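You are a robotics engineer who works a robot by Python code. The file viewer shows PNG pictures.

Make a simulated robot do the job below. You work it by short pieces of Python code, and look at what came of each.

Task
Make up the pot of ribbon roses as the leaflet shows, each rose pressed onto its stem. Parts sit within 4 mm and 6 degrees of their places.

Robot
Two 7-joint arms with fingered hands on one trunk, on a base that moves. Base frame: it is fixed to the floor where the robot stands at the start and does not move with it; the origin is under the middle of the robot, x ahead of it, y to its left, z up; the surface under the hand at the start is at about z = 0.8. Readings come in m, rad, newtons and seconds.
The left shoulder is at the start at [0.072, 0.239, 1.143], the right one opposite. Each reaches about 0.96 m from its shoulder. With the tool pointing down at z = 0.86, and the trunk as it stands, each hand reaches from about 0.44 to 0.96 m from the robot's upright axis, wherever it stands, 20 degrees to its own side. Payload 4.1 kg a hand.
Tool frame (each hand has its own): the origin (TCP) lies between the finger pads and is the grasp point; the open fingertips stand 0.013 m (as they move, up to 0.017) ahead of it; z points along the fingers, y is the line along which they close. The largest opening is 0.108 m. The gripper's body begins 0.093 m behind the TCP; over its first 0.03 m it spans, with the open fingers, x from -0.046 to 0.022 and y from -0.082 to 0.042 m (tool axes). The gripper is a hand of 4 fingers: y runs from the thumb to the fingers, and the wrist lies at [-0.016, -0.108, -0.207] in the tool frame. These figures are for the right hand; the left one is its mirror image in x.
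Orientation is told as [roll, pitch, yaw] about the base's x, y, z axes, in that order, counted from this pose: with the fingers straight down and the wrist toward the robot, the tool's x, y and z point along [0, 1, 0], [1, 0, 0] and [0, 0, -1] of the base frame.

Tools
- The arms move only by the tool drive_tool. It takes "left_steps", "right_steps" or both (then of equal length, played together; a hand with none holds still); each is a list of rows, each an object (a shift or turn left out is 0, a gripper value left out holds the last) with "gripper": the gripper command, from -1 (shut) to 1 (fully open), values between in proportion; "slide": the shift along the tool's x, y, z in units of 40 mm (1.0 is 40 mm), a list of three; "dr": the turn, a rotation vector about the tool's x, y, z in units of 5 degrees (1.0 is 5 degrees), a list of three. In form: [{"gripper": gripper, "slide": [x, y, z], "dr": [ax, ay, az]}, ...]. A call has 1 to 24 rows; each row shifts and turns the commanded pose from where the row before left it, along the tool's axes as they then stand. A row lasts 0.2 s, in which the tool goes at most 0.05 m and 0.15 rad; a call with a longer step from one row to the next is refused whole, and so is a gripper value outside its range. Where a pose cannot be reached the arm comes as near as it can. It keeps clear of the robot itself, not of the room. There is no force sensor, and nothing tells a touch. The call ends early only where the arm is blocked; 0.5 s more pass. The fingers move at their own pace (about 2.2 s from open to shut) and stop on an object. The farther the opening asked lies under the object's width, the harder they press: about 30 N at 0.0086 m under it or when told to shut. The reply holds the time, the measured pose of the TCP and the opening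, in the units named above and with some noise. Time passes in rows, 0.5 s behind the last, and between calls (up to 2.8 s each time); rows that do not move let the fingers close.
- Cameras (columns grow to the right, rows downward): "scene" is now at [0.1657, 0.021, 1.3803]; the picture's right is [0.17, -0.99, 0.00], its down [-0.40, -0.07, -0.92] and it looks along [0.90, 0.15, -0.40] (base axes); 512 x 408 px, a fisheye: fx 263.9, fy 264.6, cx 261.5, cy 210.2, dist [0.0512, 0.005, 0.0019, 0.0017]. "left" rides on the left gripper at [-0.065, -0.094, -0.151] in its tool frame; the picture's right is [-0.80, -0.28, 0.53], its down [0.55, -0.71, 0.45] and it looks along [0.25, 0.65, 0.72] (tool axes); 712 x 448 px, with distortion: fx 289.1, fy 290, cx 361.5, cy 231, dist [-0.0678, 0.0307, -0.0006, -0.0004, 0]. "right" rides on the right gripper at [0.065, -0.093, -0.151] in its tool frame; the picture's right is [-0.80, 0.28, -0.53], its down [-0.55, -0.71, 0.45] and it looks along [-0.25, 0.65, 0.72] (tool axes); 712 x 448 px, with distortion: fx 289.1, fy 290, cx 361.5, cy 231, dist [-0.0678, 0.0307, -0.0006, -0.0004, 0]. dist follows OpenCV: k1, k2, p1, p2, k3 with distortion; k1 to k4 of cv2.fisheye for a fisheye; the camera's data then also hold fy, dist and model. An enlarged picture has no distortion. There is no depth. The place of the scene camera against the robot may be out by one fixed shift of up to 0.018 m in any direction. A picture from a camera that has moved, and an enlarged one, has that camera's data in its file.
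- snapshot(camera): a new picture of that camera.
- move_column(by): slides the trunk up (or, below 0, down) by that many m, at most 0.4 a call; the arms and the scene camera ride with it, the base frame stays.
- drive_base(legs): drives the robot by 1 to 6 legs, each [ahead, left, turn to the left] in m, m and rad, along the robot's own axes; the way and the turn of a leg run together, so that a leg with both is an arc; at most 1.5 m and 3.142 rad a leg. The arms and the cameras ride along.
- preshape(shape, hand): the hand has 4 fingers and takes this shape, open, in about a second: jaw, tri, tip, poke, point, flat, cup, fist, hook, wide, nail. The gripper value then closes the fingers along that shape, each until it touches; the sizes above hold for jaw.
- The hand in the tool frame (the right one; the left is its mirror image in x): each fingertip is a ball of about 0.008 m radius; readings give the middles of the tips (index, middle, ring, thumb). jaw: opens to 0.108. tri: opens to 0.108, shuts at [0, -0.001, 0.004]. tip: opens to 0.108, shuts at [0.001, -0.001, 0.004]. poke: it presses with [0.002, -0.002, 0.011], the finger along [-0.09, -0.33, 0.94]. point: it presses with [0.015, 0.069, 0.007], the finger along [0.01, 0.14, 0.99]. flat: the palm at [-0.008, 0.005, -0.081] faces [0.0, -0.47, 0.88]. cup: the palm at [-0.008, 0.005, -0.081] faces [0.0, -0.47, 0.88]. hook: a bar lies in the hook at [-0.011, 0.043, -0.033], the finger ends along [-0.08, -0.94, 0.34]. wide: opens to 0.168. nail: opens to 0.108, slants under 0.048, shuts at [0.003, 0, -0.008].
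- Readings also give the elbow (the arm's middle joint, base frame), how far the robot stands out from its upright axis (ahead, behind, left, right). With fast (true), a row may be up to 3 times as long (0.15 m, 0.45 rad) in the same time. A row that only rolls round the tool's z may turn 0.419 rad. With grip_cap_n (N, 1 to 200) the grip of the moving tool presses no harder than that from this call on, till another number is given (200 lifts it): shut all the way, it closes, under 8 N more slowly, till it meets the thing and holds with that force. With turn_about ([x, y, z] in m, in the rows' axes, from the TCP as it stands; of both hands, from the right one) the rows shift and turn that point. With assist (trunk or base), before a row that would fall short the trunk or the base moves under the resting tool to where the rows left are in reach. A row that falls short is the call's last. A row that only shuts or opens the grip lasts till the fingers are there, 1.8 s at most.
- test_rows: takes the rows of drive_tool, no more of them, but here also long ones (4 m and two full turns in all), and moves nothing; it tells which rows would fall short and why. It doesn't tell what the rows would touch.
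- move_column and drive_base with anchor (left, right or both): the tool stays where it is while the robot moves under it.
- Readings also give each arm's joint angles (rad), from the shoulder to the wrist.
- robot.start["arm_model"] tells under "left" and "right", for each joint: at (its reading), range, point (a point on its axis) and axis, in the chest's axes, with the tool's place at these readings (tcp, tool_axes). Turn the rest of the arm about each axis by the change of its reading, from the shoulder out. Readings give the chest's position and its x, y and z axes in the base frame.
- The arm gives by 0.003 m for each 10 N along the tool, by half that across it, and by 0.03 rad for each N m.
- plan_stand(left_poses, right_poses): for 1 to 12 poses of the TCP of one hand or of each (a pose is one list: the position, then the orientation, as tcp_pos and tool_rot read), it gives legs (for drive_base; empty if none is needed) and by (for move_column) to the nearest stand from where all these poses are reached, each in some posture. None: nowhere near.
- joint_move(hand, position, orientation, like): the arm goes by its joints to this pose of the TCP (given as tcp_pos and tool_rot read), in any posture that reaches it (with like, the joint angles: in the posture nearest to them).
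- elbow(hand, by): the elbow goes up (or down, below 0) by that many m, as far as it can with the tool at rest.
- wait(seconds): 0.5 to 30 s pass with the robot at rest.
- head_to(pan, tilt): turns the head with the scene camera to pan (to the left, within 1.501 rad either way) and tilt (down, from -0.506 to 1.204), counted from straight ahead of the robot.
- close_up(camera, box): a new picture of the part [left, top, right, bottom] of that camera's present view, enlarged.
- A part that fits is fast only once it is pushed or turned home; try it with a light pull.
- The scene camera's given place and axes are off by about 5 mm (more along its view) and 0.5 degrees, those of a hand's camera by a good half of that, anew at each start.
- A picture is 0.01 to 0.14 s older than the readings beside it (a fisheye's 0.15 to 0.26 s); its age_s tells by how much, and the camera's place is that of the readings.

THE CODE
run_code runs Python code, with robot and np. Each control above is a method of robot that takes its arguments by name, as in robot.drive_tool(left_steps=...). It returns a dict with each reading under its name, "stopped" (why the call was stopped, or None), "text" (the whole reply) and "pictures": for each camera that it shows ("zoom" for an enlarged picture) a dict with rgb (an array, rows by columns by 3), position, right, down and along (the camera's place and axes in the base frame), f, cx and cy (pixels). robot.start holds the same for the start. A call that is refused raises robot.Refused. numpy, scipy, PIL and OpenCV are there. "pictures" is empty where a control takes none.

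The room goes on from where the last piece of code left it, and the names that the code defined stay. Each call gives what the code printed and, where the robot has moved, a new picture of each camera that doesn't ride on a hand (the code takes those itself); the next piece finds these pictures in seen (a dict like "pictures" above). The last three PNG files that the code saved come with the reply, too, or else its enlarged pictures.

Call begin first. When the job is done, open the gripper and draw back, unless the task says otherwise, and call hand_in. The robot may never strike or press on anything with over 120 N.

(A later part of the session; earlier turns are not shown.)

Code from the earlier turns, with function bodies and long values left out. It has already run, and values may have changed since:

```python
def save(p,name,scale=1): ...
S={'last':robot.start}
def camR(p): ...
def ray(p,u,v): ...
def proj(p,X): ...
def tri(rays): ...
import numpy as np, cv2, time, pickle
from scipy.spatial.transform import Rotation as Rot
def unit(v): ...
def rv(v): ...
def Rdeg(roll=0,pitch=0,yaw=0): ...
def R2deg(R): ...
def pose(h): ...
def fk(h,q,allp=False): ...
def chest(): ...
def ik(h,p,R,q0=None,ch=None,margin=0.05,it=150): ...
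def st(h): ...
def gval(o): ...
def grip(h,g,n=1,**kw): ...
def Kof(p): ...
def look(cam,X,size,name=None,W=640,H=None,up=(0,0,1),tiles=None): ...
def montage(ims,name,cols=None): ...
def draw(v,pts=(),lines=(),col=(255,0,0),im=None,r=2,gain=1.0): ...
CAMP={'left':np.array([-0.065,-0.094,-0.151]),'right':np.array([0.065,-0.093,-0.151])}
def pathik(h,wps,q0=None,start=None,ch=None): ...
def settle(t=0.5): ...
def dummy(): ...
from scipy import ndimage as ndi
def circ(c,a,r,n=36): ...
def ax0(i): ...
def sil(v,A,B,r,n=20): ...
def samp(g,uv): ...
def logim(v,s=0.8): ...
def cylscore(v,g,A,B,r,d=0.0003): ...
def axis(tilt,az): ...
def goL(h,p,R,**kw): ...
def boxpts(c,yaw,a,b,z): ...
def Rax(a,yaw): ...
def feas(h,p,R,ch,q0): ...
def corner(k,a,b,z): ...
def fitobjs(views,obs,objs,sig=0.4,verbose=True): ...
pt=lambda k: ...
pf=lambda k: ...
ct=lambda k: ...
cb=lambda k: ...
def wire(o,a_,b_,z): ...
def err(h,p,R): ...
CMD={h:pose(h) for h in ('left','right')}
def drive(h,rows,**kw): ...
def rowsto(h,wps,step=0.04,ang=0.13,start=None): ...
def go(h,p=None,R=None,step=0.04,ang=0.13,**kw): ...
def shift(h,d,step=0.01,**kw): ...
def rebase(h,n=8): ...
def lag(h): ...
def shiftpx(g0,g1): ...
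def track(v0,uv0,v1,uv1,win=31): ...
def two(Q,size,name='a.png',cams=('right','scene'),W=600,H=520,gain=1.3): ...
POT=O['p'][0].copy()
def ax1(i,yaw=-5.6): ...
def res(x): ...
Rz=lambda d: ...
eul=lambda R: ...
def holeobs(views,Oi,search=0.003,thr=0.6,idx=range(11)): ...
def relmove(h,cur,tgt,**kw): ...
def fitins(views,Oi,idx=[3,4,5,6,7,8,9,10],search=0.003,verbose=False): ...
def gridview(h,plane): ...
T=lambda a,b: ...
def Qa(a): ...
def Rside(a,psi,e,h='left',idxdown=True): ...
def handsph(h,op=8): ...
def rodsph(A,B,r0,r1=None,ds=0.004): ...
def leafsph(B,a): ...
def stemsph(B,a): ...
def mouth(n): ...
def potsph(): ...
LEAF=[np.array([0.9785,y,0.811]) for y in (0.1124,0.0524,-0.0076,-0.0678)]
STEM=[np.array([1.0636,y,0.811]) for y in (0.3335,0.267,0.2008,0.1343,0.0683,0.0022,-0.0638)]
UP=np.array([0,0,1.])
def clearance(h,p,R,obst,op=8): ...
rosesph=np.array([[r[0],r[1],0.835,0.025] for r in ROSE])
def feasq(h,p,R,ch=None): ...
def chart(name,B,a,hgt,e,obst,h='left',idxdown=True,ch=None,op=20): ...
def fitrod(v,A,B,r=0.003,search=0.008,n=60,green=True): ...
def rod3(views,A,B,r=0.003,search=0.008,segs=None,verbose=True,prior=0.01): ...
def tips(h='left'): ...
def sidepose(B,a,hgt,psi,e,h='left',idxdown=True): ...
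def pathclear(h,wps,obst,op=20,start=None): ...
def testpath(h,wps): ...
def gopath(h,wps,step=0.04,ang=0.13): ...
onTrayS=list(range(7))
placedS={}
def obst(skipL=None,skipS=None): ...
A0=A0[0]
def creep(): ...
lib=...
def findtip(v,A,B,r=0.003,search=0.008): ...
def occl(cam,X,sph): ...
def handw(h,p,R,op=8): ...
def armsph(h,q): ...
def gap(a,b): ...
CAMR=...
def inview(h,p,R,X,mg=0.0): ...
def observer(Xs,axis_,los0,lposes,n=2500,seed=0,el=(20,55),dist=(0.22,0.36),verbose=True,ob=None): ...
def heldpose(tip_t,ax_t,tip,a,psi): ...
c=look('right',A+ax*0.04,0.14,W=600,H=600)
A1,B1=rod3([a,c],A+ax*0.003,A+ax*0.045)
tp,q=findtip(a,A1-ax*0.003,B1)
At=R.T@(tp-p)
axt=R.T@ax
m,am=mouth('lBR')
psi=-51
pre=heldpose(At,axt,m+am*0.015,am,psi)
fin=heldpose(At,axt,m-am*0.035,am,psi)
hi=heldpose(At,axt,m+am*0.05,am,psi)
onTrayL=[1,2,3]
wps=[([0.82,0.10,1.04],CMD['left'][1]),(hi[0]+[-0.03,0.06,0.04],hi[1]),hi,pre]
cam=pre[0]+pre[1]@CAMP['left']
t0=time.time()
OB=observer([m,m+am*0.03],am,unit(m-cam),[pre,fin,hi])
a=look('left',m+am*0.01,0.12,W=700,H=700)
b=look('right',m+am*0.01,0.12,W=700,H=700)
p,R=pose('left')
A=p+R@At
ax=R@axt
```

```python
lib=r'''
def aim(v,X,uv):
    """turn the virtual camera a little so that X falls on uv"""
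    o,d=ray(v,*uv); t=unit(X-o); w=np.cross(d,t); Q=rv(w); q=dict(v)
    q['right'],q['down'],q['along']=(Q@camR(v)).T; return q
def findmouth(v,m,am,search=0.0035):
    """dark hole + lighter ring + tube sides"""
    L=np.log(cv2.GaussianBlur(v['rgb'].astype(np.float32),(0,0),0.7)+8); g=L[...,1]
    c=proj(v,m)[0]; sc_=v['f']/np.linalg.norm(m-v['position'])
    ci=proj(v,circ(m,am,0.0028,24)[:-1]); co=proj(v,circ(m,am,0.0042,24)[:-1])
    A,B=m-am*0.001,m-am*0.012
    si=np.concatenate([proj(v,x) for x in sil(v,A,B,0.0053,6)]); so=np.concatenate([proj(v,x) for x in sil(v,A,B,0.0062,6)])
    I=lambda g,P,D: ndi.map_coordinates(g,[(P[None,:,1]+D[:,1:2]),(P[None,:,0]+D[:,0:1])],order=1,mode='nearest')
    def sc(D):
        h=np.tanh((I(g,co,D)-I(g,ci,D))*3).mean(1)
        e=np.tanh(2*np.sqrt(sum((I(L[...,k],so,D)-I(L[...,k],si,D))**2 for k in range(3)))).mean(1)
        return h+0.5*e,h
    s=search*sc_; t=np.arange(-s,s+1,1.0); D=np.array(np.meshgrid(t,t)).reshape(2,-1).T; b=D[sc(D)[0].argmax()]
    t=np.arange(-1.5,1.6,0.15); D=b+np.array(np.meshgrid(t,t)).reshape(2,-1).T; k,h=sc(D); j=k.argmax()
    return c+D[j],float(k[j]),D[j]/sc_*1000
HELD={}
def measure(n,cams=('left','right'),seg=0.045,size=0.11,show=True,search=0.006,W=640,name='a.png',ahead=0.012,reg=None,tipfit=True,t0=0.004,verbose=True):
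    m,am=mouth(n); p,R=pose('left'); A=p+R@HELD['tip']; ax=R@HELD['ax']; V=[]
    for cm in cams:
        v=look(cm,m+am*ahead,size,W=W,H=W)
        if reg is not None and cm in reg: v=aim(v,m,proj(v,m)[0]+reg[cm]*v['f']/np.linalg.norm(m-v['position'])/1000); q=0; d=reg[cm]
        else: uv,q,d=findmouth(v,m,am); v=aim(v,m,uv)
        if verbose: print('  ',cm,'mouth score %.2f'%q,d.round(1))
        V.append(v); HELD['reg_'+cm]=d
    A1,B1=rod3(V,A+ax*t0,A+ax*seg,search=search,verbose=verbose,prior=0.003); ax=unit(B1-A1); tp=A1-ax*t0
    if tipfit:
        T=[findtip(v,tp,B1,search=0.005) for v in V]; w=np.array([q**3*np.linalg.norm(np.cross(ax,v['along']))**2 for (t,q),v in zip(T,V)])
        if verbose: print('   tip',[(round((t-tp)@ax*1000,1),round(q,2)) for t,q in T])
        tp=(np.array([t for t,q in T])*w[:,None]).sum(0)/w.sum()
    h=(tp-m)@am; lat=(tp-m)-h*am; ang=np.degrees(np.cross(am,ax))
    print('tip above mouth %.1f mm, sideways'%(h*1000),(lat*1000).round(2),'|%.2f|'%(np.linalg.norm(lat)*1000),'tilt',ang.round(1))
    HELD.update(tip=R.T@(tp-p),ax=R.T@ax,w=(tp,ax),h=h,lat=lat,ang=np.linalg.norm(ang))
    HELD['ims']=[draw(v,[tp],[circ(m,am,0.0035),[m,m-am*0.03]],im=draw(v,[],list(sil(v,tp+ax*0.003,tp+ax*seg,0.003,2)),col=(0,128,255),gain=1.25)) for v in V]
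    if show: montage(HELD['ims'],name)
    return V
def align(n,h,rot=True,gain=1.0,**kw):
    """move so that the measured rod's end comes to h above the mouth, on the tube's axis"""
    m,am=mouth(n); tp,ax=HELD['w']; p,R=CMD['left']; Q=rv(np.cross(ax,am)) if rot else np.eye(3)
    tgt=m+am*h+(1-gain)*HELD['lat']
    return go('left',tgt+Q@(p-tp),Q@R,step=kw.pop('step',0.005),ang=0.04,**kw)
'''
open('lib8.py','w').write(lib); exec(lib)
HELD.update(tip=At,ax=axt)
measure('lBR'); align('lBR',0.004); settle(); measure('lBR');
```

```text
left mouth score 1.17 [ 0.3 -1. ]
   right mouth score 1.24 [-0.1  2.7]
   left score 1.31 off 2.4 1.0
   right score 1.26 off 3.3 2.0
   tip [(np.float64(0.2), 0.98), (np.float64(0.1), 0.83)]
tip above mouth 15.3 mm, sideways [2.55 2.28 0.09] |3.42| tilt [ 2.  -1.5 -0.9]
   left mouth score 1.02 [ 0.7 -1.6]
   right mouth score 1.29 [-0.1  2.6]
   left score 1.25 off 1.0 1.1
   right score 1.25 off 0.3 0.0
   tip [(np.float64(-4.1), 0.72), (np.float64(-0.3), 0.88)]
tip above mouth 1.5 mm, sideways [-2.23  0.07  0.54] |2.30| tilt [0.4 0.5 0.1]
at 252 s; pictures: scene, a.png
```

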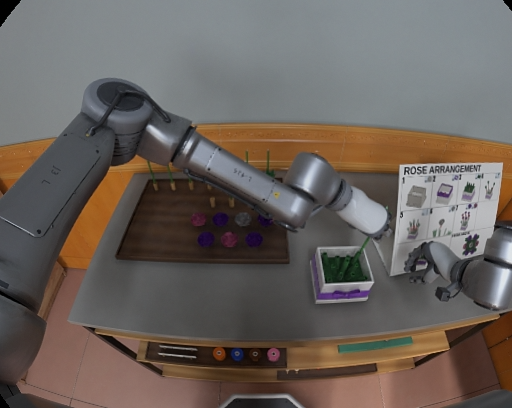

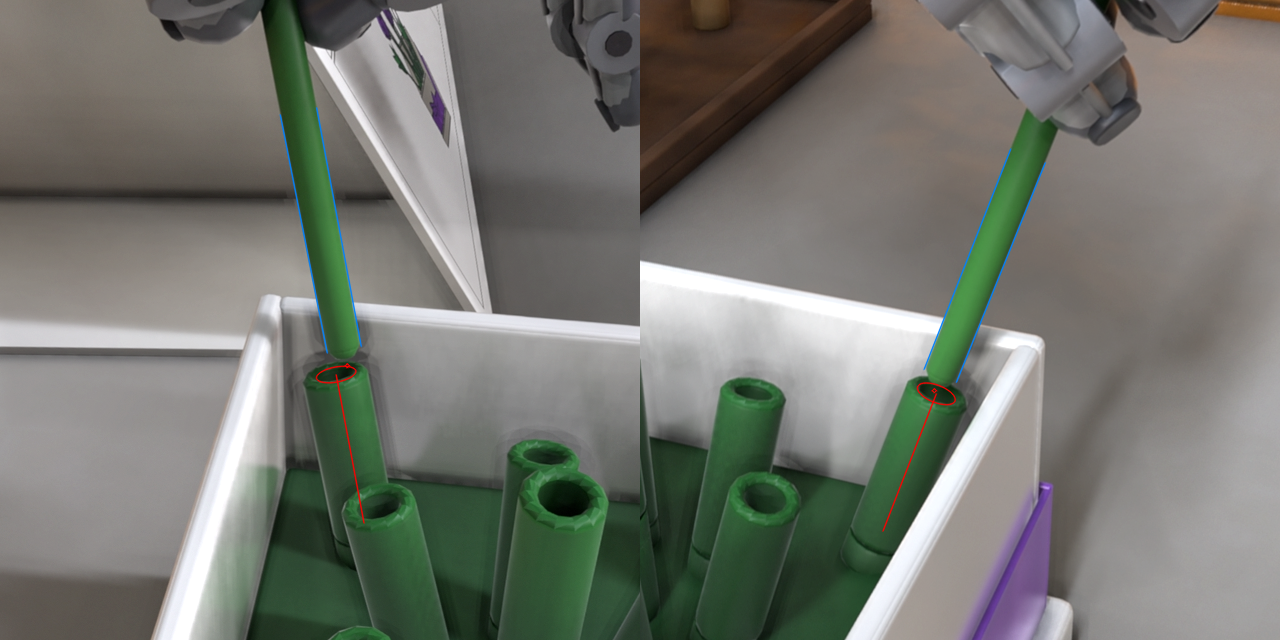

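```python
HELD['tip']=HELD['tip']+HELD['ax']*0.0023
measure('lBR',tipfit=False,verbose=False)
for i in range(4):
    align('lBR',0.003,rot=False,gain=0.8); measure('lBR',tipfit=False,verbose=False,search=0.004,t0=0.006)
    if np.linalg.norm(HELD['lat'])<0.0006: break
```

```text
tip above mouth 3.8 mm, sideways [-2.21  0.05  0.53] |2.27| tilt [0.4 0.5 0.1]
tip above mouth 2.9 mm, sideways [-1.04 -0.03  0.23] |1.07| tilt [0.4 0.6 0.1]
tip above mouth 0.5 mm, sideways [-0.16 -0.52 -0.12] |0.56| tilt [0.5 0.6 0.1]
at 253 s; pictures: scene, a.png
```

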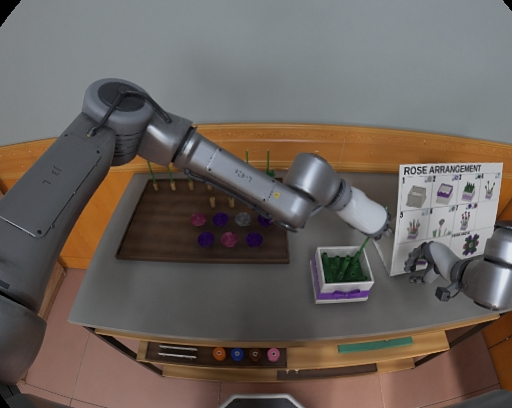

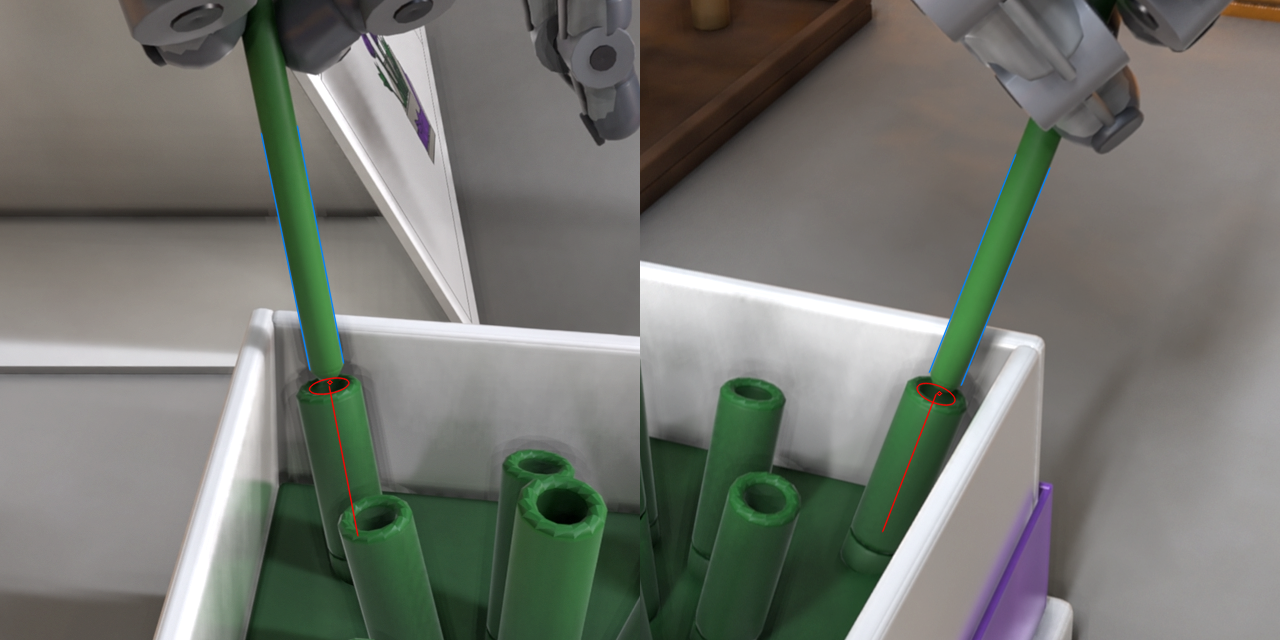

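```python
m,am=mouth('lBR')
shift('left',-am*0.011-HELD['lat']*0.5,step=0.002); print(lag('left'))
measure('lBR',tipfit=False,t0=0.014,seg=0.047,reg={'right':HELD['reg_right']},search=0.005);
```

```text
[-1.4 -1.3 -1.8]
   left mouth score 0.88 [-0.7 -1.7]
   right mouth score 0.00 [-0.2  2.7]
   left score 1.25 off -1.8 -1.8
   right score 1.26 off 0.8 0.8
tip above mouth -8.8 mm, sideways [ 0.76  0.11 -0.14] |0.78| tilt [0.5 0.6 0.1]
at 255 s; pictures: scene, a.png
```

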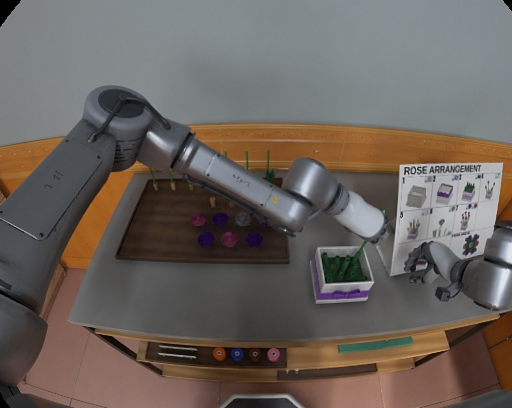

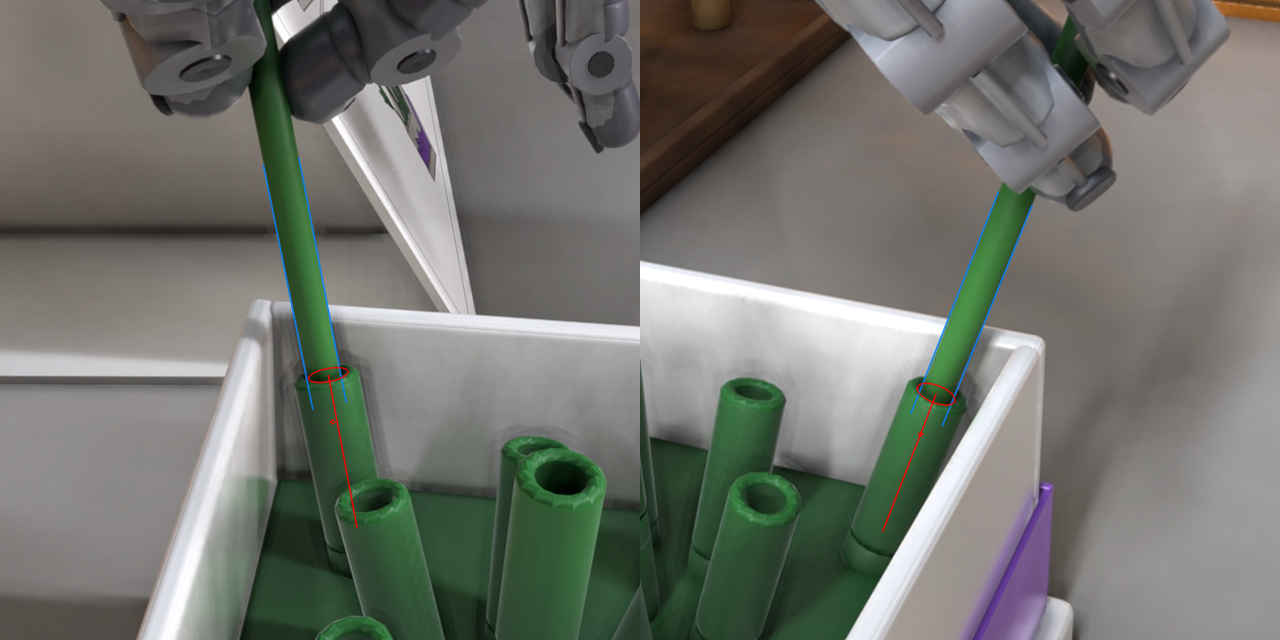

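```python
def greenmask(v):
    L=np.log(cv2.GaussianBlur(v['rgb'].astype(np.float32),(0,0),0.7)+8); return (L[...,1]-np.maximum(L[...,0],L[...,2]))>0.15
def leafview(n,cam='right',W=450):
    m,am=mouth(n); v=look(cam,m+am*0.06,0.15,W=W,H=int(W*1.3),up=am)
    return v
def ruler(v,n,hs=(0,0.047,0.094)):
    m,am=mouth(n); return draw(v,[],[circ(m+am*h,am,0.02 if h>0.08 else 0.006) for h in hs],gain=1.3)
ims=[]
for d in (0.019,0.005,0.004):
    shift('left',-am*d,step=0.003); print(lag('left'),S['last']['left_fingertips'])
    p,R=pose('left'); print('depth by hand',(p+R@HELD['tip']-m)@am)
    ims.append(ruler(leafview('lBR'),'lBR'))
montage(ims,'a.png')
```

```text
[-4.3 -2.  -3.1] [[-0.0094, 0.0077, 0.0029], [0.0102, 0.0048, 0.0043], [0.0272, -0.0062, -0.0661], [-0.0012, -0.0089, 0.0025]]
depth by hand -0.029516440200115464
[-1.7 -1.  -1.8] [[-0.0094, 0.0077, 0.0029], [0.0102, 0.0048, 0.0043], [0.0272, -0.0062, -0.0661], [-0.0012, -0.0089, 0.0025]]
depth by hand -0.03300616121613277
[-4.  -2.  -0.8] [[-0.0094, 0.0077, 0.0029], [0.0098, 0.0051, 0.0044], [0.0272, -0.0062, -0.0661], [-0.0012, -0.0089, 0.0025]]
depth by hand -0.036271104574829176
at 258 s; pictures: scene, a.png
```

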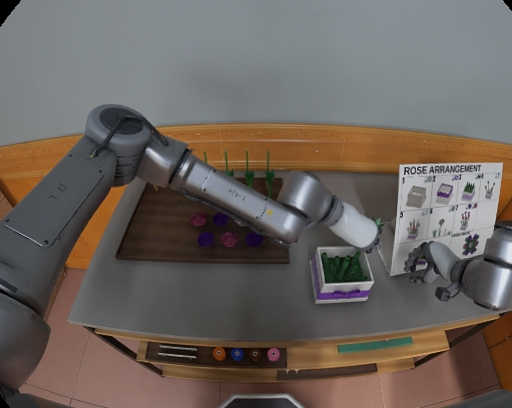

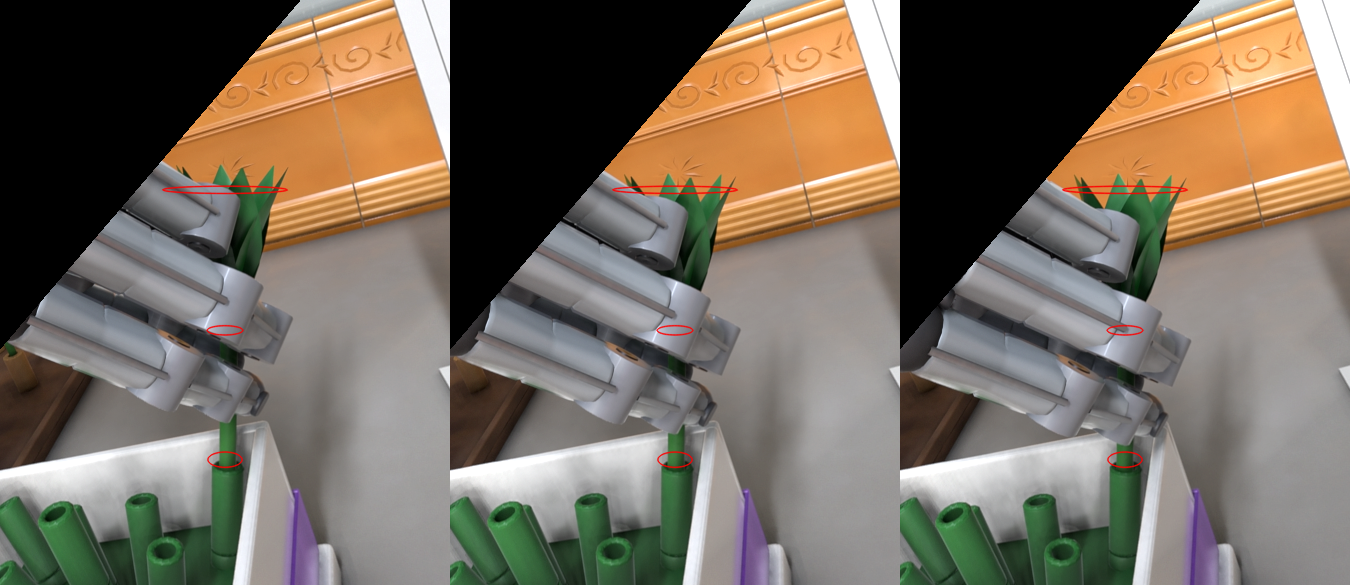

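```python
def toptip(v,x0,x1):
    g=greenmask(v)[:,x0:x1]; ys=np.where(g.sum(1)>=1)[0]; return ys.min()
def tipview(): return look('right',m+am*0.098,0.06,W=400,H=300,up=am)
v0=tipview()
drive('left',[{'gripper':-1},{},{}],grip_cap_n=12); v1=tipview()
shift('left',-am*0.003,step=0.001); print(lag('left'),S['last']['left_fingertips']); v2=tipview()
shift('left',am*0.002,step=0.001); drive('left',[{'gripper':-1},{}],grip_cap_n=3)
shift('left',am*0.005,step=0.001); print(lag('left')); v3=tipview()
print([toptip(v,200,380) for v in (v0,v1,v2,v3)],'px at 6.7 px/mm')
montage([v0,v1,v2,v3],'a.png')
```

```text
[-1.7 -1.7 -1. ] [[-0.0085, 0.0073, 0.0043], [0.0105, 0.0021, 0.0043], [0.0272, -0.005, -0.0712], [-0.0008, -0.0076, 0.0036]]
[-2.6 -1.  -1.8]
[np.int64(148), np.int64(154), np.int64(154), np.int64(125)] px at 6.7 px/mm
at 264 s; pictures: scene, a.png
```

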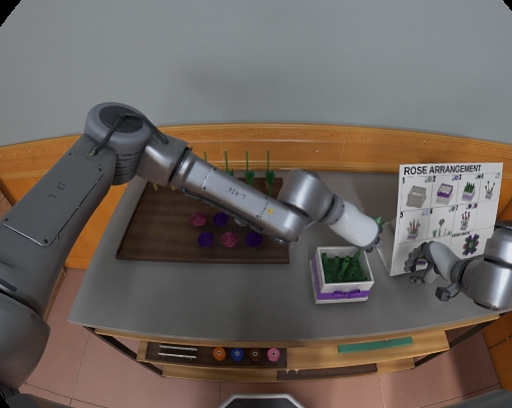

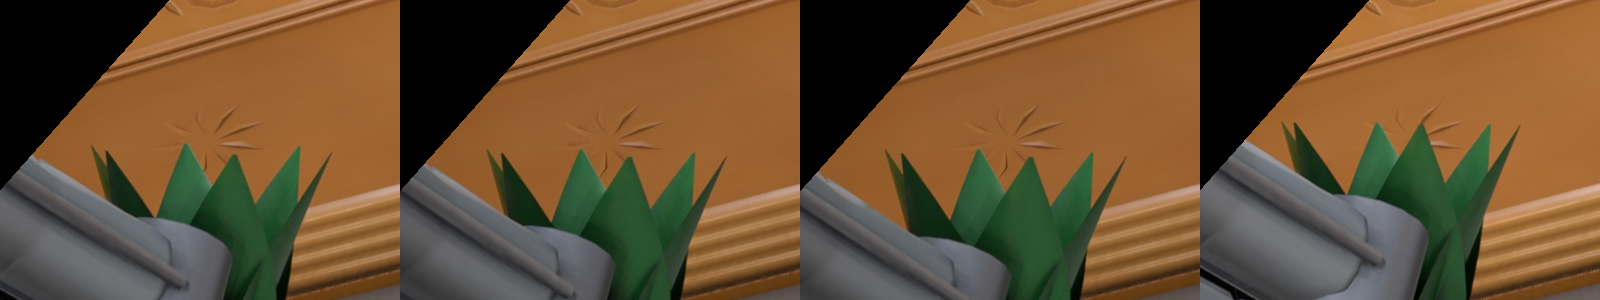

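```python
shift('left',-am*0.007,step=0.002)
grip('left',gval(0.024),n=1); p,R=CMD['left']
u=unit(R[:,2]-(R[:,2]@am)*am)
placedL={'lBR':1}
wps=[(p-u*0.02+am*0.006,R),(p-u*0.05+am*0.03,R),(p-u*0.07+[0,0.02,0.08],R)]
print(pathclear('left',wps,np.concatenate([potsph(),rosesph]),24))
gopath('left',wps,step=0.015); settle()
v3=tipview(); print(toptip(v3,200,380))
v=leafview('lBR'); b=look('scene',POT+[0,0,0.03],0.25,W=600,H=585)
montage([ruler(v,'lBR',(0,0.05,0.099)),b],'a.png')
```

```text
[14, 33, 50]
150
at 270 s; pictures: scene, a.png
```

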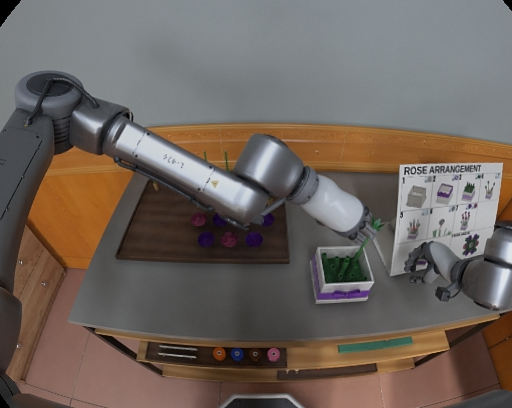

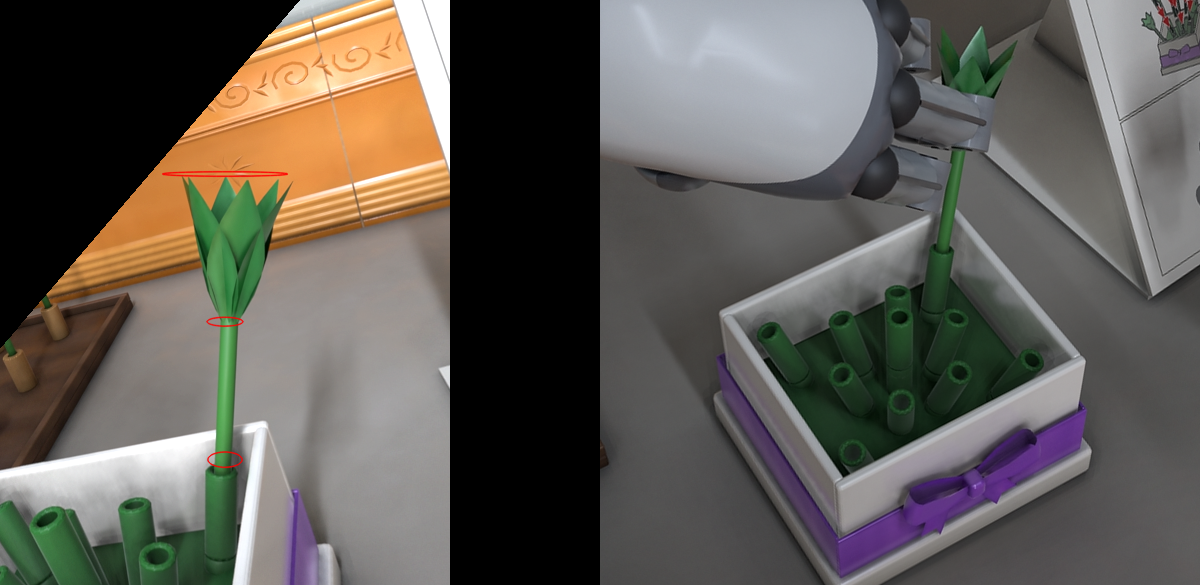

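```python
lib=r'''
DEP=0.032
for L_ in LEAF+STEM: L_[2]=0.8085
def leafsph(B,a):
    out=[rodsph(B,B+a*0.085,0.003),rodsph(B+a*0.088,B+a*0.118,0.005,0.0145)]
    for c in circ(B+a*0.129,a,0.018,12)[:-1]: out.append(np.r_[c,0.004][None])
    return np.concatenate(out)
def stemsph(B,a): return rodsph(B,B+a*0.154,0.003)
def obst(skipL=None,skipS=None):
    o=[rosesph,potsph()]+[leafsph(LEAF[j],UP) for j in onTrayL if j!=skipL]+[stemsph(STEM[j],UP) for j in onTrayS if j!=skipS]
    o+=[leafsph(mouth(n)[0]-mouth(n)[1]*DEP,mouth(n)[1]) for n in placedL]+[stemsph(mouth(n)[0]-mouth(n)[1]*DEP,mouth(n)[1]) for n in placedS]
    o+=[rodsph(b,b+[0,0,0.026],0.008) for b in LEAF+STEM]
    return np.concatenate(o)
def options(B,a,hgt,ob,es,psis,op=24):
    for e in es:
        s=''
        for ps in psis:
            p,R=sidepose(B,a,hgt,ps,e); c=clearance('left',p,R,ob,op)*1000
            s+=('%4d'%min(c,99) if feasq('left',p,R) is not None else '   .')
        print('e=%d'%e,s)
    print('    ',''.join('%4d'%x for x in psis))
def pick(kind,k,psi,e,hgt,via,cap=4,back=0.035,minclear=4):
    B=(LEAF if kind=='L' else STEM)[k]; ob=obst(**{'skip'+kind:k})
    pg,Rg=sidepose(B,UP,hgt,psi,e); z=Rg[:,2]
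    wps=[(v,Rg if R is None else R) for v,R in via]+[(pg-z*0.06+[0,0,0.025],Rg),(pg-z*back,Rg)]
    c=pathclear('left',wps+[(pg,Rg)],ob,26); c2=pathclear('left',wps[:-1],obst(),26); print('clear',c,c2)
    if min(c+c2)<minclear: raise RuntimeError('too close')
    if not testpath('left',wps+[(pg,Rg)]): raise RuntimeError('reach')
    grip('left',gval(0.026)); gopath('left',wps); rebase('left',1); go('left',*wps[-1]); rebase('left',2)
    go('left',pg-z*0.012,Rg,step=0.012); rebase('left',3); go('left',pg,Rg,step=0.006); print('lag',lag('left'))
    X=B+UP*hgt; a0=look('left',X-UP*0.01,0.11,W=450,H=540); a_,b_,q,s=fitrod(a0,X-UP*0.034,X-UP*0.012,search=0.005)
    print('stalk seen off by',((a_+b_)/2-X+UP*0.023)@s*1000,'score',round(q,2)); im0=draw(a0,tips(),[[B,X]],gain=1.3)
    r=grip('left',-1,n=4,grip_cap_n=cap); print(r['left_opening'],r['left_fingertips'])
    p,R=pose('left'); HELD.update(tip=R.T@(B-p),ax=R.T@UP,kind=kind)
    shift('left',[0,0,0.042],step=0.007); print(S['last']['left_opening'],S['last']['left_fingertips'])
    (onTrayL if kind=='L' else onTrayS).remove(k)
    montage([im0,inhand()],'a.png')
def inhand(search=0.016,rngs=(0.004,0.75)):
    """own camera only: assume the rod turned about the pinch (tool y)"""
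    p,R=pose('left'); A=p+R@HELD['tip']; ax=R@HELD['ax']; L=np.linalg.norm(HELD['tip'])
    a=look('left',A+ax*L*0.5,max(0.11,L*1.3),W=500,H=640,up=ax); A0,B0=A+ax*rngs[0],A+ax*L*rngs[1]
    a_,b_,q,s=fitrod(a,A0,B0,search=search); nrm=unit(np.cross(a_-a['position'],b_-a['position'])); u=unit(np.cross(R[:,1],ax))
    A1,B1=[X+u*((a['position']-X)@nrm)/(u@nrm) for X in (A0,B0)]; ax1=unit(B1-A1)
    tp,q2=findtip(a,A1-ax1*rngs[0],B1,search=0.007)
    HELD.update(tip=R.T@(tp-p),ax=R.T@ax1)
    print('in hand: score %.2f %.2f'%(q,q2),'tip',HELD['tip'],'axis',HELD['ax'],'turned %.1f'%np.degrees(np.arccos(ax@ax1)))
    return draw(a,[tp],list(sil(a,tp+ax1*0.003,B1,0.003,2)),gain=1.3)
'''
open('lib9.py','w').write(lib); exec(lib)
options(LEAF[1],UP,0.066,obst(1),(16,20,24,28),range(15,-61,-15))
```

```text
e=16  -16  -7  10  10  10   .
e=20   -8  -1  21  21  18  21
e=24    0   6  21  21  21  21
e=28    1  12  21  21  21  21
       15   0 -15 -30 -45 -60
at 270 s; pictures: none, as the robot has not moved
```

```python
pick('L',1,-30,18,0.066,[([0.76,-0.08,1.06],None),([0.85,0.13,1.0],None)])
```

```text
clear [81, 125, 46, 22, 16] [81, 125, 29]
lag [-0.9 -0.4 -0.6]
stalk seen off by -0.11250000000001692 score 1.22
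0.0009 [[-0.0091, 0.0068, 0.0052], [0.0098, 0.008, 0.0035], [0.0264, -0.0081, -0.0659], [-0.0004, -0.0105, 0.0045]]
0.0009 [[-0.009, 0.0045, 0.0038], [0.0092, 0.007, 0.0027], [0.0269, -0.0057, -0.0659], [-0.0016, -0.0081, 0.0028]]
in hand: score 0.76 0.88 tip [-0.0569 -0.0007  0.0175] axis [ 0.9946 -0.001  -0.1033] turned 12.0
at 281 s; pictures: scene, a.png
```

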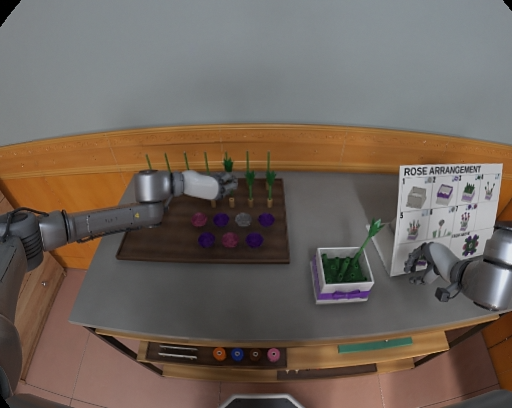

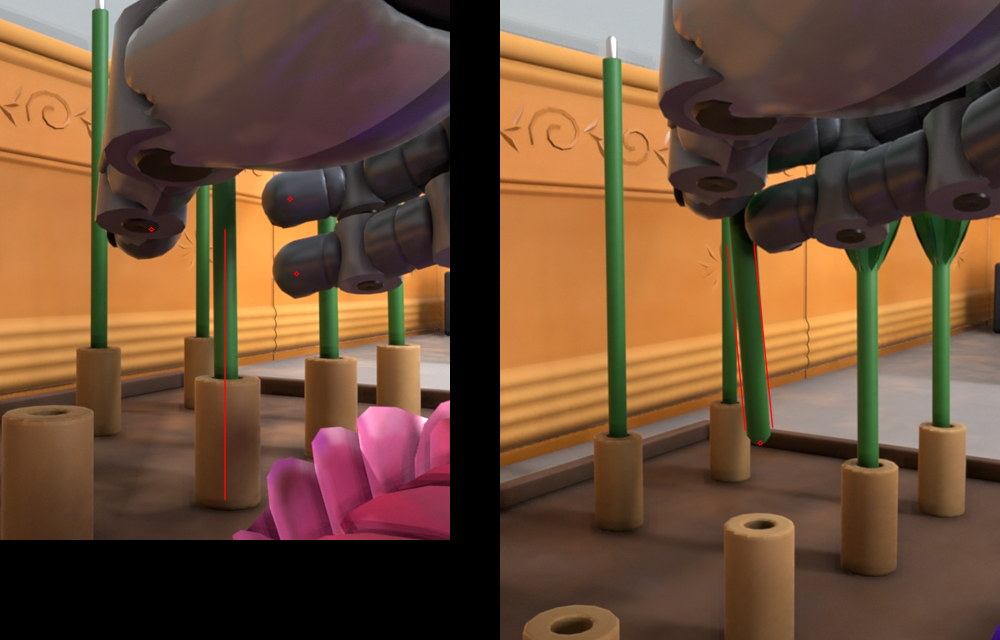

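```python
p,R=pose('left'); A=p+R@HELD['tip']; ax=R@HELD['ax']
a=look('left',A+ax*0.05,0.10,W=700,H=760); b=look('scene',A+ax*0.06,0.13,W=700,H=760)
montage([draw(v,np.r_[[A],tips()],[[A,A+ax*0.13]],gain=1.5) for v in (a,b)],'a.png')
```

```text
at 281 s; pictures: a.png
```

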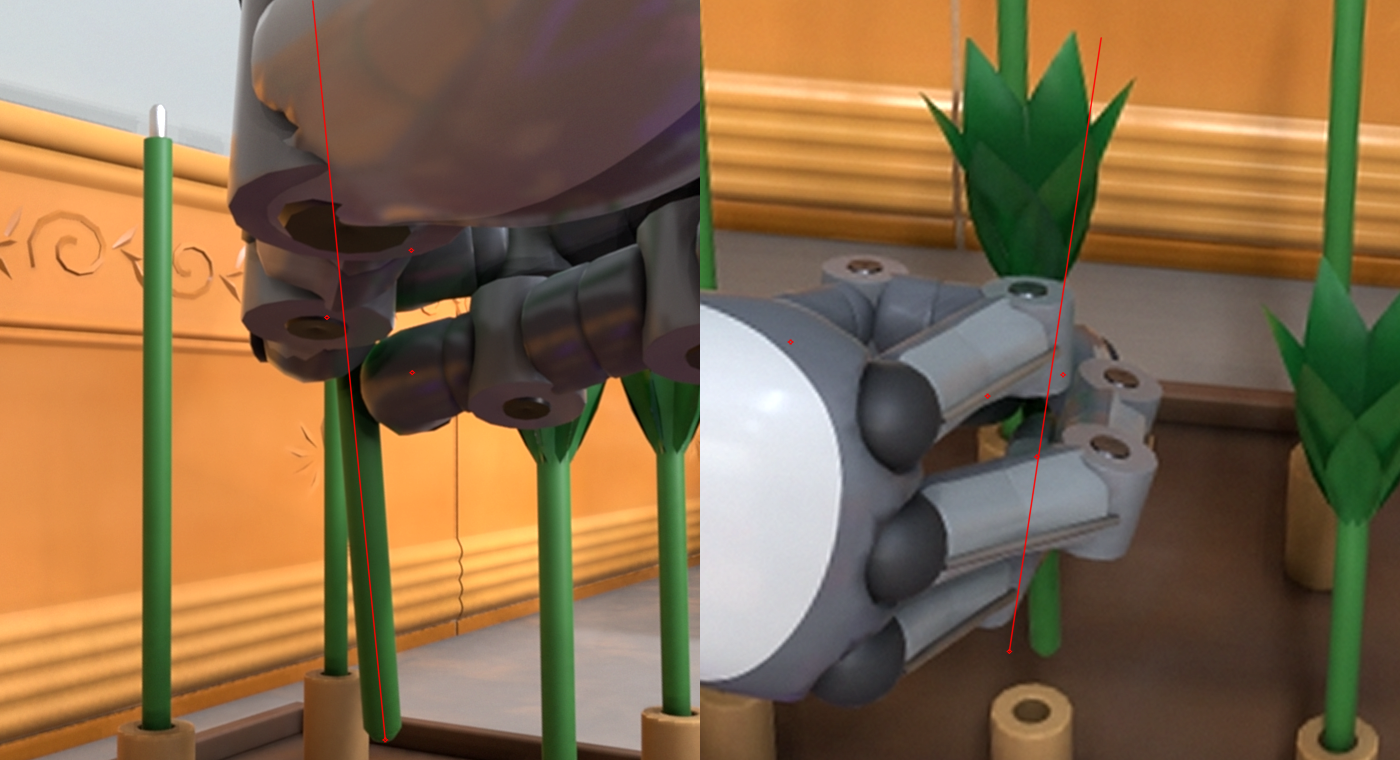

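```python
lib=r'''
def inhand(search=0.014,rngs=(0.004,0.75)):
    p,R=pose('left'); A=p+R@HELD['tip']; ax=R@HELD['ax']; L=np.linalg.norm(HELD['tip'])
    a=look('left',A+ax*L*0.5,max(0.11,L*1.3),W=500,H=640,up=ax); A0,B0=A+ax*rngs[0],A+ax*L*rngs[1]
    A1,B1,q,s=fitrod(a,A0,B0,search=search); ax1=unit(B1-A1)
    tp,q2=findtip(a,A1-ax1*rngs[0],B1,search=0.007)
    HELD.update(tip=R.T@(tp-p),ax=R.T@ax1)
    print('in hand: score %.2f %.2f'%(q,q2),'tip',HELD['tip'],'axis',HELD['ax'],'turned %.1f'%np.degrees(np.arccos(ax@ax1)))
    return draw(a,[tp],list(sil(a,tp+ax1*0.003,B1,0.003,2)),gain=1.3)
def placeopts(n,psis,depth=None,op=20):
    m,am=mouth(n); depth=DEP if depth is None else depth; s=''; ob=obst()
    for ps in psis:
        p,R=heldpose(HELD['tip'],HELD['ax'],m-am*depth,am,ps); c=clearance('left',p,R,ob,op)*1000
        s+=('%4d'%min(c,99) if feasq('left',p,R) is not None else '   .')
    print(n,s); print(' '*len(n),''.join('%4d'%x for x in psis))
def rodclear(wps,ob,L=0.135,start=None):
    p,R=start if start is not None else CMD['left']; c=[]
    for p1,R1 in wps:
        p1=np.array(p1,float); w=Rot.from_matrix(R.T@R1).as_rotvec(); n=int(max(np.linalg.norm(p1-p)/0.01,np.linalg.norm(w)/0.05))+1; g=[]
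        for i in range(1,n+1):
            Ri=R@rv(w*i/n); A=p+(p1-p)*i/n+Ri@HELD['tip']; a=Ri@HELD['ax']
            g.append(gap(leafsph(A,a) if HELD['kind']=='L' else stemsph(A,a),ob))
        c.append(round(min(g)*1000)); p,R=p1,R1
    return c
def carry(n,psi,via,h0=0.022,hi_=0.06,depth=None,newobs=True,minclear=3,off=(-0.02,0.04,0.03),**kw):
    m,am=mouth(n); depth=DEP if depth is None else depth; hp=lambda h:heldpose(HELD['tip'],HELD['ax'],m+am*h,am,psi)
    pre,fin,hi=hp(h0),hp(-depth),hp(hi_); ob=obst()
    wps=[(v,CMD['left'][1] if R is None else R) for v,R in via]+[(hi[0]+np.array(off),hi[1]),hi,pre]
    c=pathclear('left',wps+[fin],ob,12); c2=rodclear(wps,ob); print('clear hand',c,'part',c2)
    if min(c+c2)<minclear: raise RuntimeError('too close')
    if not testpath('left',wps+[fin]): raise RuntimeError('reach')
    if newobs:
        OB=observer([m,m+am*0.03],am,unit(m-(pre[0]+pre[1]@CAMP['left'])),[pre,fin,hi,wps[-3]],**kw)
        if OB is None: raise RuntimeError('no observer')
        gopath('right',[OB]); rebase('right',1)
    gopath('left',wps,step=0.03); rebase('left',1); go('left',*pre)
def servo(n,h=0.004,tol=0.0006,it=5,**kw):
    for i in range(it):
        align(n,h,rot=HELD['ang']>1.2,gain=0.85 if i else 1); measure(n,tipfit=False,verbose=False,search=0.005,t0=0.007,**kw)
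        if np.linalg.norm(HELD['lat'])<tol and HELD['ang']<2: return True
    return False
'''
open('lib10.py','w').write(lib); exec(lib)
n1=unit(np.cross(ray(b,344,648)[1],ray(b,327,90)[1])); n2=unit(np.cross(A-a['position'],ax))
ax=unit(np.cross(n1,n2)); ax*=np.sign(ax[2]); tp,e=tri([ray(a,384,738),ray(b,344,655)]); print(tp,e,ax)
HELD.update(tip=R.T@(tp-p),ax=R.T@ax); print(HELD['tip'],HELD['ax'])
placeopts('lBL',range(30,-91,-15))
```

```text
[0.978  0.0496 0.8555] [0.00079792915819916, 0.0007979291581989436] [0.0922 0.037  0.9951]
[-0.0571  0.0031  0.0239] [ 0.9648 -0.0808 -0.2502]
lBL   11  12  14  13  12   4  -8 -19 -23
      30  15   0 -15 -30 -45 -60 -75 -90
at 281 s; pictures: none, as the robot has not moved
```

```python
carry('lBL',-9,[([0.90,0.08,1.0],None),([0.80,0.0,1.05],None)])
measure('lBL',search=0.010);
```

```text
clear hand [20, 100, 134, 98, 63, 14] part [18, 80, 89, 50, 16]
observer [ 0.7124 -0.4007  0.9286] [  1. -22.   4.] az 41 el 34 D 0.28 sin 0.99 occl 0.007
   left mouth score 0.71 [ 3.1 -2.2]
   right mouth score 0.70 [-3.8  1. ]
   left score 0.21 off -10.2 -5.3
   right score 0.08 off -3.6 -9.5
   tip [(np.float64(-5.0), 0.0), (np.float64(-5.0), 0.0)]
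<string>:34: RuntimeWarning: invalid value encountered in divide
tip above mouth nan mm, sideways [nan nan nan] |nan| tilt [-0.1  0.3 -0.1]
<string>:53: RuntimeWarning: invalid value encountered in cast
<string>:55: RuntimeWarning: invalid value encountered in cast
Traceback (most recent call last):
  File "code68", line 3, in <module>
    measure('lBL',search=0.010);
    ~~~~~~~^^^^^^^^^^^^^^^^^^^^
cv2.error: OpenCV(4.12.0) :-1: error: (-5:Bad argument) in function 'circle'
> Overload resolution failed:
>  - Can't parse 'center'. Sequence item with index 0 has a wrong type
>  - Can't parse 'center'. Sequence item with index 0 has a wrong type
at 286 s; pictures: scene, 976_zoom.png, 977_zoom.png, 978_zoom.png
```

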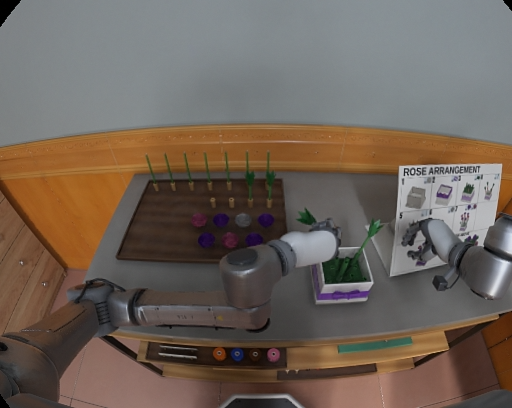

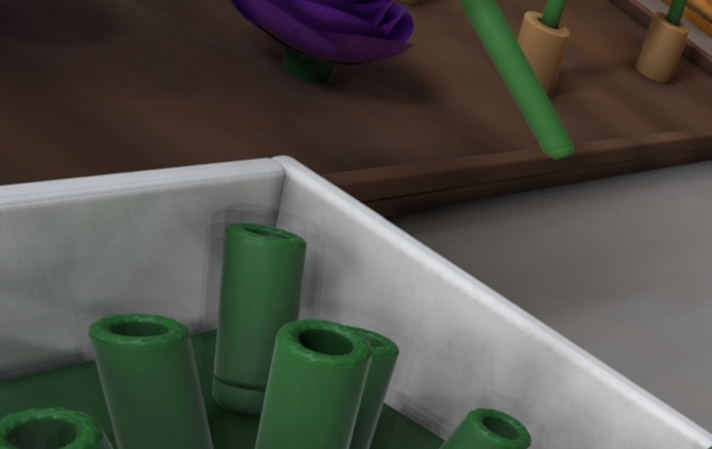

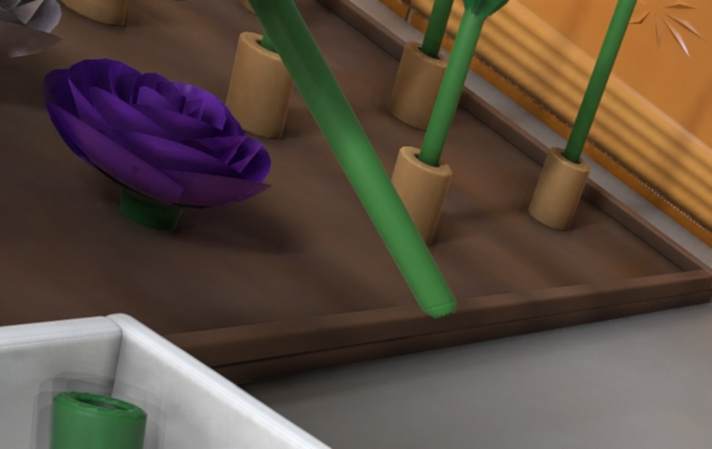

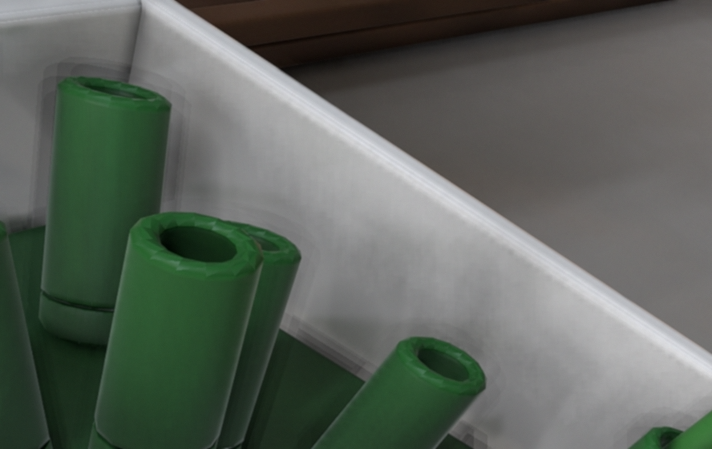

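```python
p,R=pose('left'); print(S['last']['left_opening'],S['last']['left_fingertips']); st('left')
a=look('left',p+[0,0,-0.015],0.15,W=600,H=640); b=look('right',p+[0,0,-0.005],0.17,W=600,H=640); c=look('scene',p,0.17,W=600,H=640)
montage([draw(v,tips(),gain=1.4) for v in (a,b,c)],'a.png')
```

```text
0.0 [[-0.0099, 0.0041, 0.0039], [0.0096, 0.0061, 0.0039], [0.0269, -0.0057, -0.0659], [-0.0012, -0.0065, 0.0028]]
left p [ 0.749  -0.1716  0.9608] rpy [ 65.37 -13.01 -99.35] open 0.0 q [0.656, 0.428, -1.271, 2.103, -0.347, -0.799, -0.024] t 286.4
at 286 s; pictures: a.png
```

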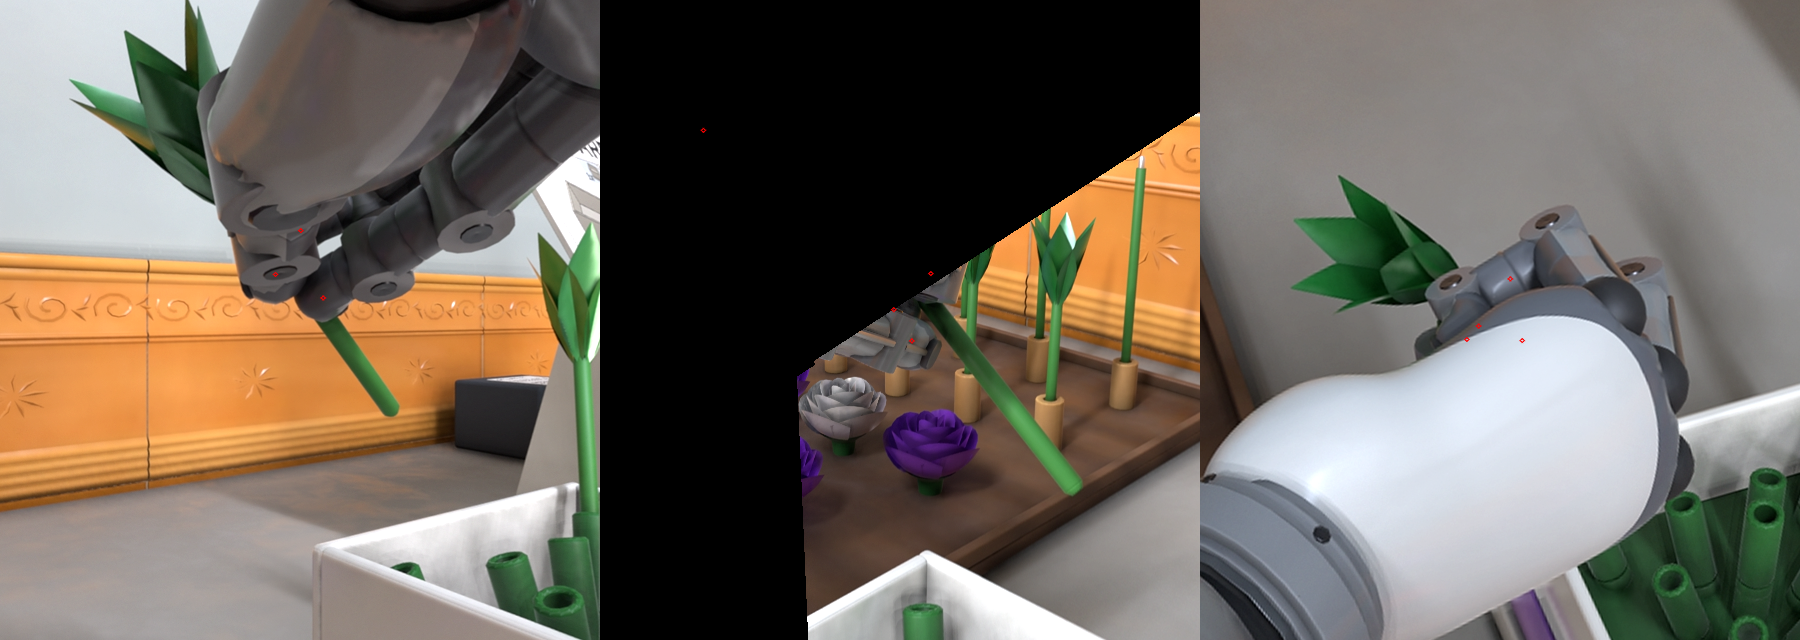

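```python
def line2(v1,u1a,u1b,v2,u2a,u2b):
    n1=unit(np.cross(ray(v1,*u1a)[1],ray(v1,*u1b)[1])); n2=unit(np.cross(ray(v2,*u2a)[1],ray(v2,*u2b)[1]))
    ax=unit(np.cross(n1,n2)); ax*=np.sign(ax[2]); tp,e=tri([ray(v1,*u1a),ray(v2,*u2a)]); return tp,ax,e
tp,ax,e=line2(a,(395,415),(325,322),b,(476,493),(330,312)); print(tp,ax,e)
HELD.update(tip=R.T@(tp-p),ax=R.T@ax); print(HELD['tip'],HELD['ax'])
for t in S['last']['left_fingertips']:
    d=np.array(t)-HELD['tip']; s=d@HELD['ax']; print(round(s,4),d-s*HELD['ax'],np.linalg.norm(d-s*HELD['ax']).round(4))
placeopts('lBL',range(90,-121,-15)); placeopts('lFL',range(90,-121,-15)); placeopts('lFR',range(90,-121,-15))
dummy()
```

```text
[ 0.7656 -0.2226  0.9148] [-0.112   0.7383  0.6651] [0.001071131868327321, 0.001071131868327174]
[-0.0402  0.036   0.0455] [ 0.6384 -0.5424 -0.5461]
0.0594 [-0.0076  0.0003 -0.0092] 0.012
0.0707 [ 0.0046  0.0084 -0.003 ] 0.0101
0.1263 [-0.0136  0.0268 -0.0425] 0.052
0.0713 [-0.0065 -0.0039 -0.0038] 0.0085
lBL    3   6  15  15  15  15  15  14  11   9   7   6   5   .   .
      90  75  60  45  30  15   0 -15 -30 -45 -60 -75 -90-105-120
lFL   15  15  12  10   8   7   6   5   4   2   1   1   2   .   .
      90  75  60  45  30  15   0 -15 -30 -45 -60 -75 -90-105-120
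lFR    .   .   .   .   .   1   2   3   4   5   6   8  10  12  14
      90  75  60  45  30  15   0 -15 -30 -45 -60 -75 -90-105-120
at 286 s; pictures: z.png
```

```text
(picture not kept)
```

```python
m,am=mouth('lBL'); hp=lambda h,ps:heldpose(HELD['tip'],HELD['ax'],m+am*h,am,ps)
for ps in (30,15,0,-15,-30): print(ps,np.degrees(Rot.from_matrix(hp(0.02,ps)[1].T@R).magnitude()).round(),R2deg(hp(0.02,ps)[1]).round())
psi=0
wps=[hp(0.028,psi)]; fin=hp(-DEP,psi)
print(pathclear('left',wps+[fin],obst(),12),rodclear(wps,obst()))
qq,_=ik('right',*CMD['right']); print('gap to right arm',[gap(handw('left',*w),np.concatenate([handw('right',*CMD['right']),armsph('right',qq)])) for w in wps+[fin]])
cam=fin[0]+fin[1]@CAMP['left']; print(cam,unit(m-cam))
gopath('left',wps,step=0.01,ang=0.08); rebase('left',1)
p,R=pose('left'); A=p+R@HELD['tip']; ax=R@HELD['ax']; print(S['last']['left_fingertips'])
a=look('left',m+am*0.04,0.13,W=700,H=700); b=look('right',m+am*0.04,0.13,W=700,H=700)
montage([draw(v,[A],[[A,A+ax*0.05],circ(m,am,0.0035)],gain=1.3) for v in (a,b)],'a.png')
```

```text
30 44.0 [ 35.  18. -91.]
15 38.0 [  39.   15. -104.]
0 38.0 [  44.   13. -117.]
-15 43.0 [  50.   13. -130.]
-30 51.0 [  55.   13. -143.]
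[63, 16] [20]
gap to right arm [np.float64(0.16251592380314653), np.float64(0.14903320852177326)]
[ 0.6382 -0.0465  0.9986] [ 0.4677 -0.6905 -0.5518]
[[-0.0099, 0.0041, 0.0039], [0.0091, 0.0046, 0.004], [0.0269, -0.006, -0.067], [-0.0012, -0.0065, 0.0028]]
at 289 s; pictures: scene, a.png
```

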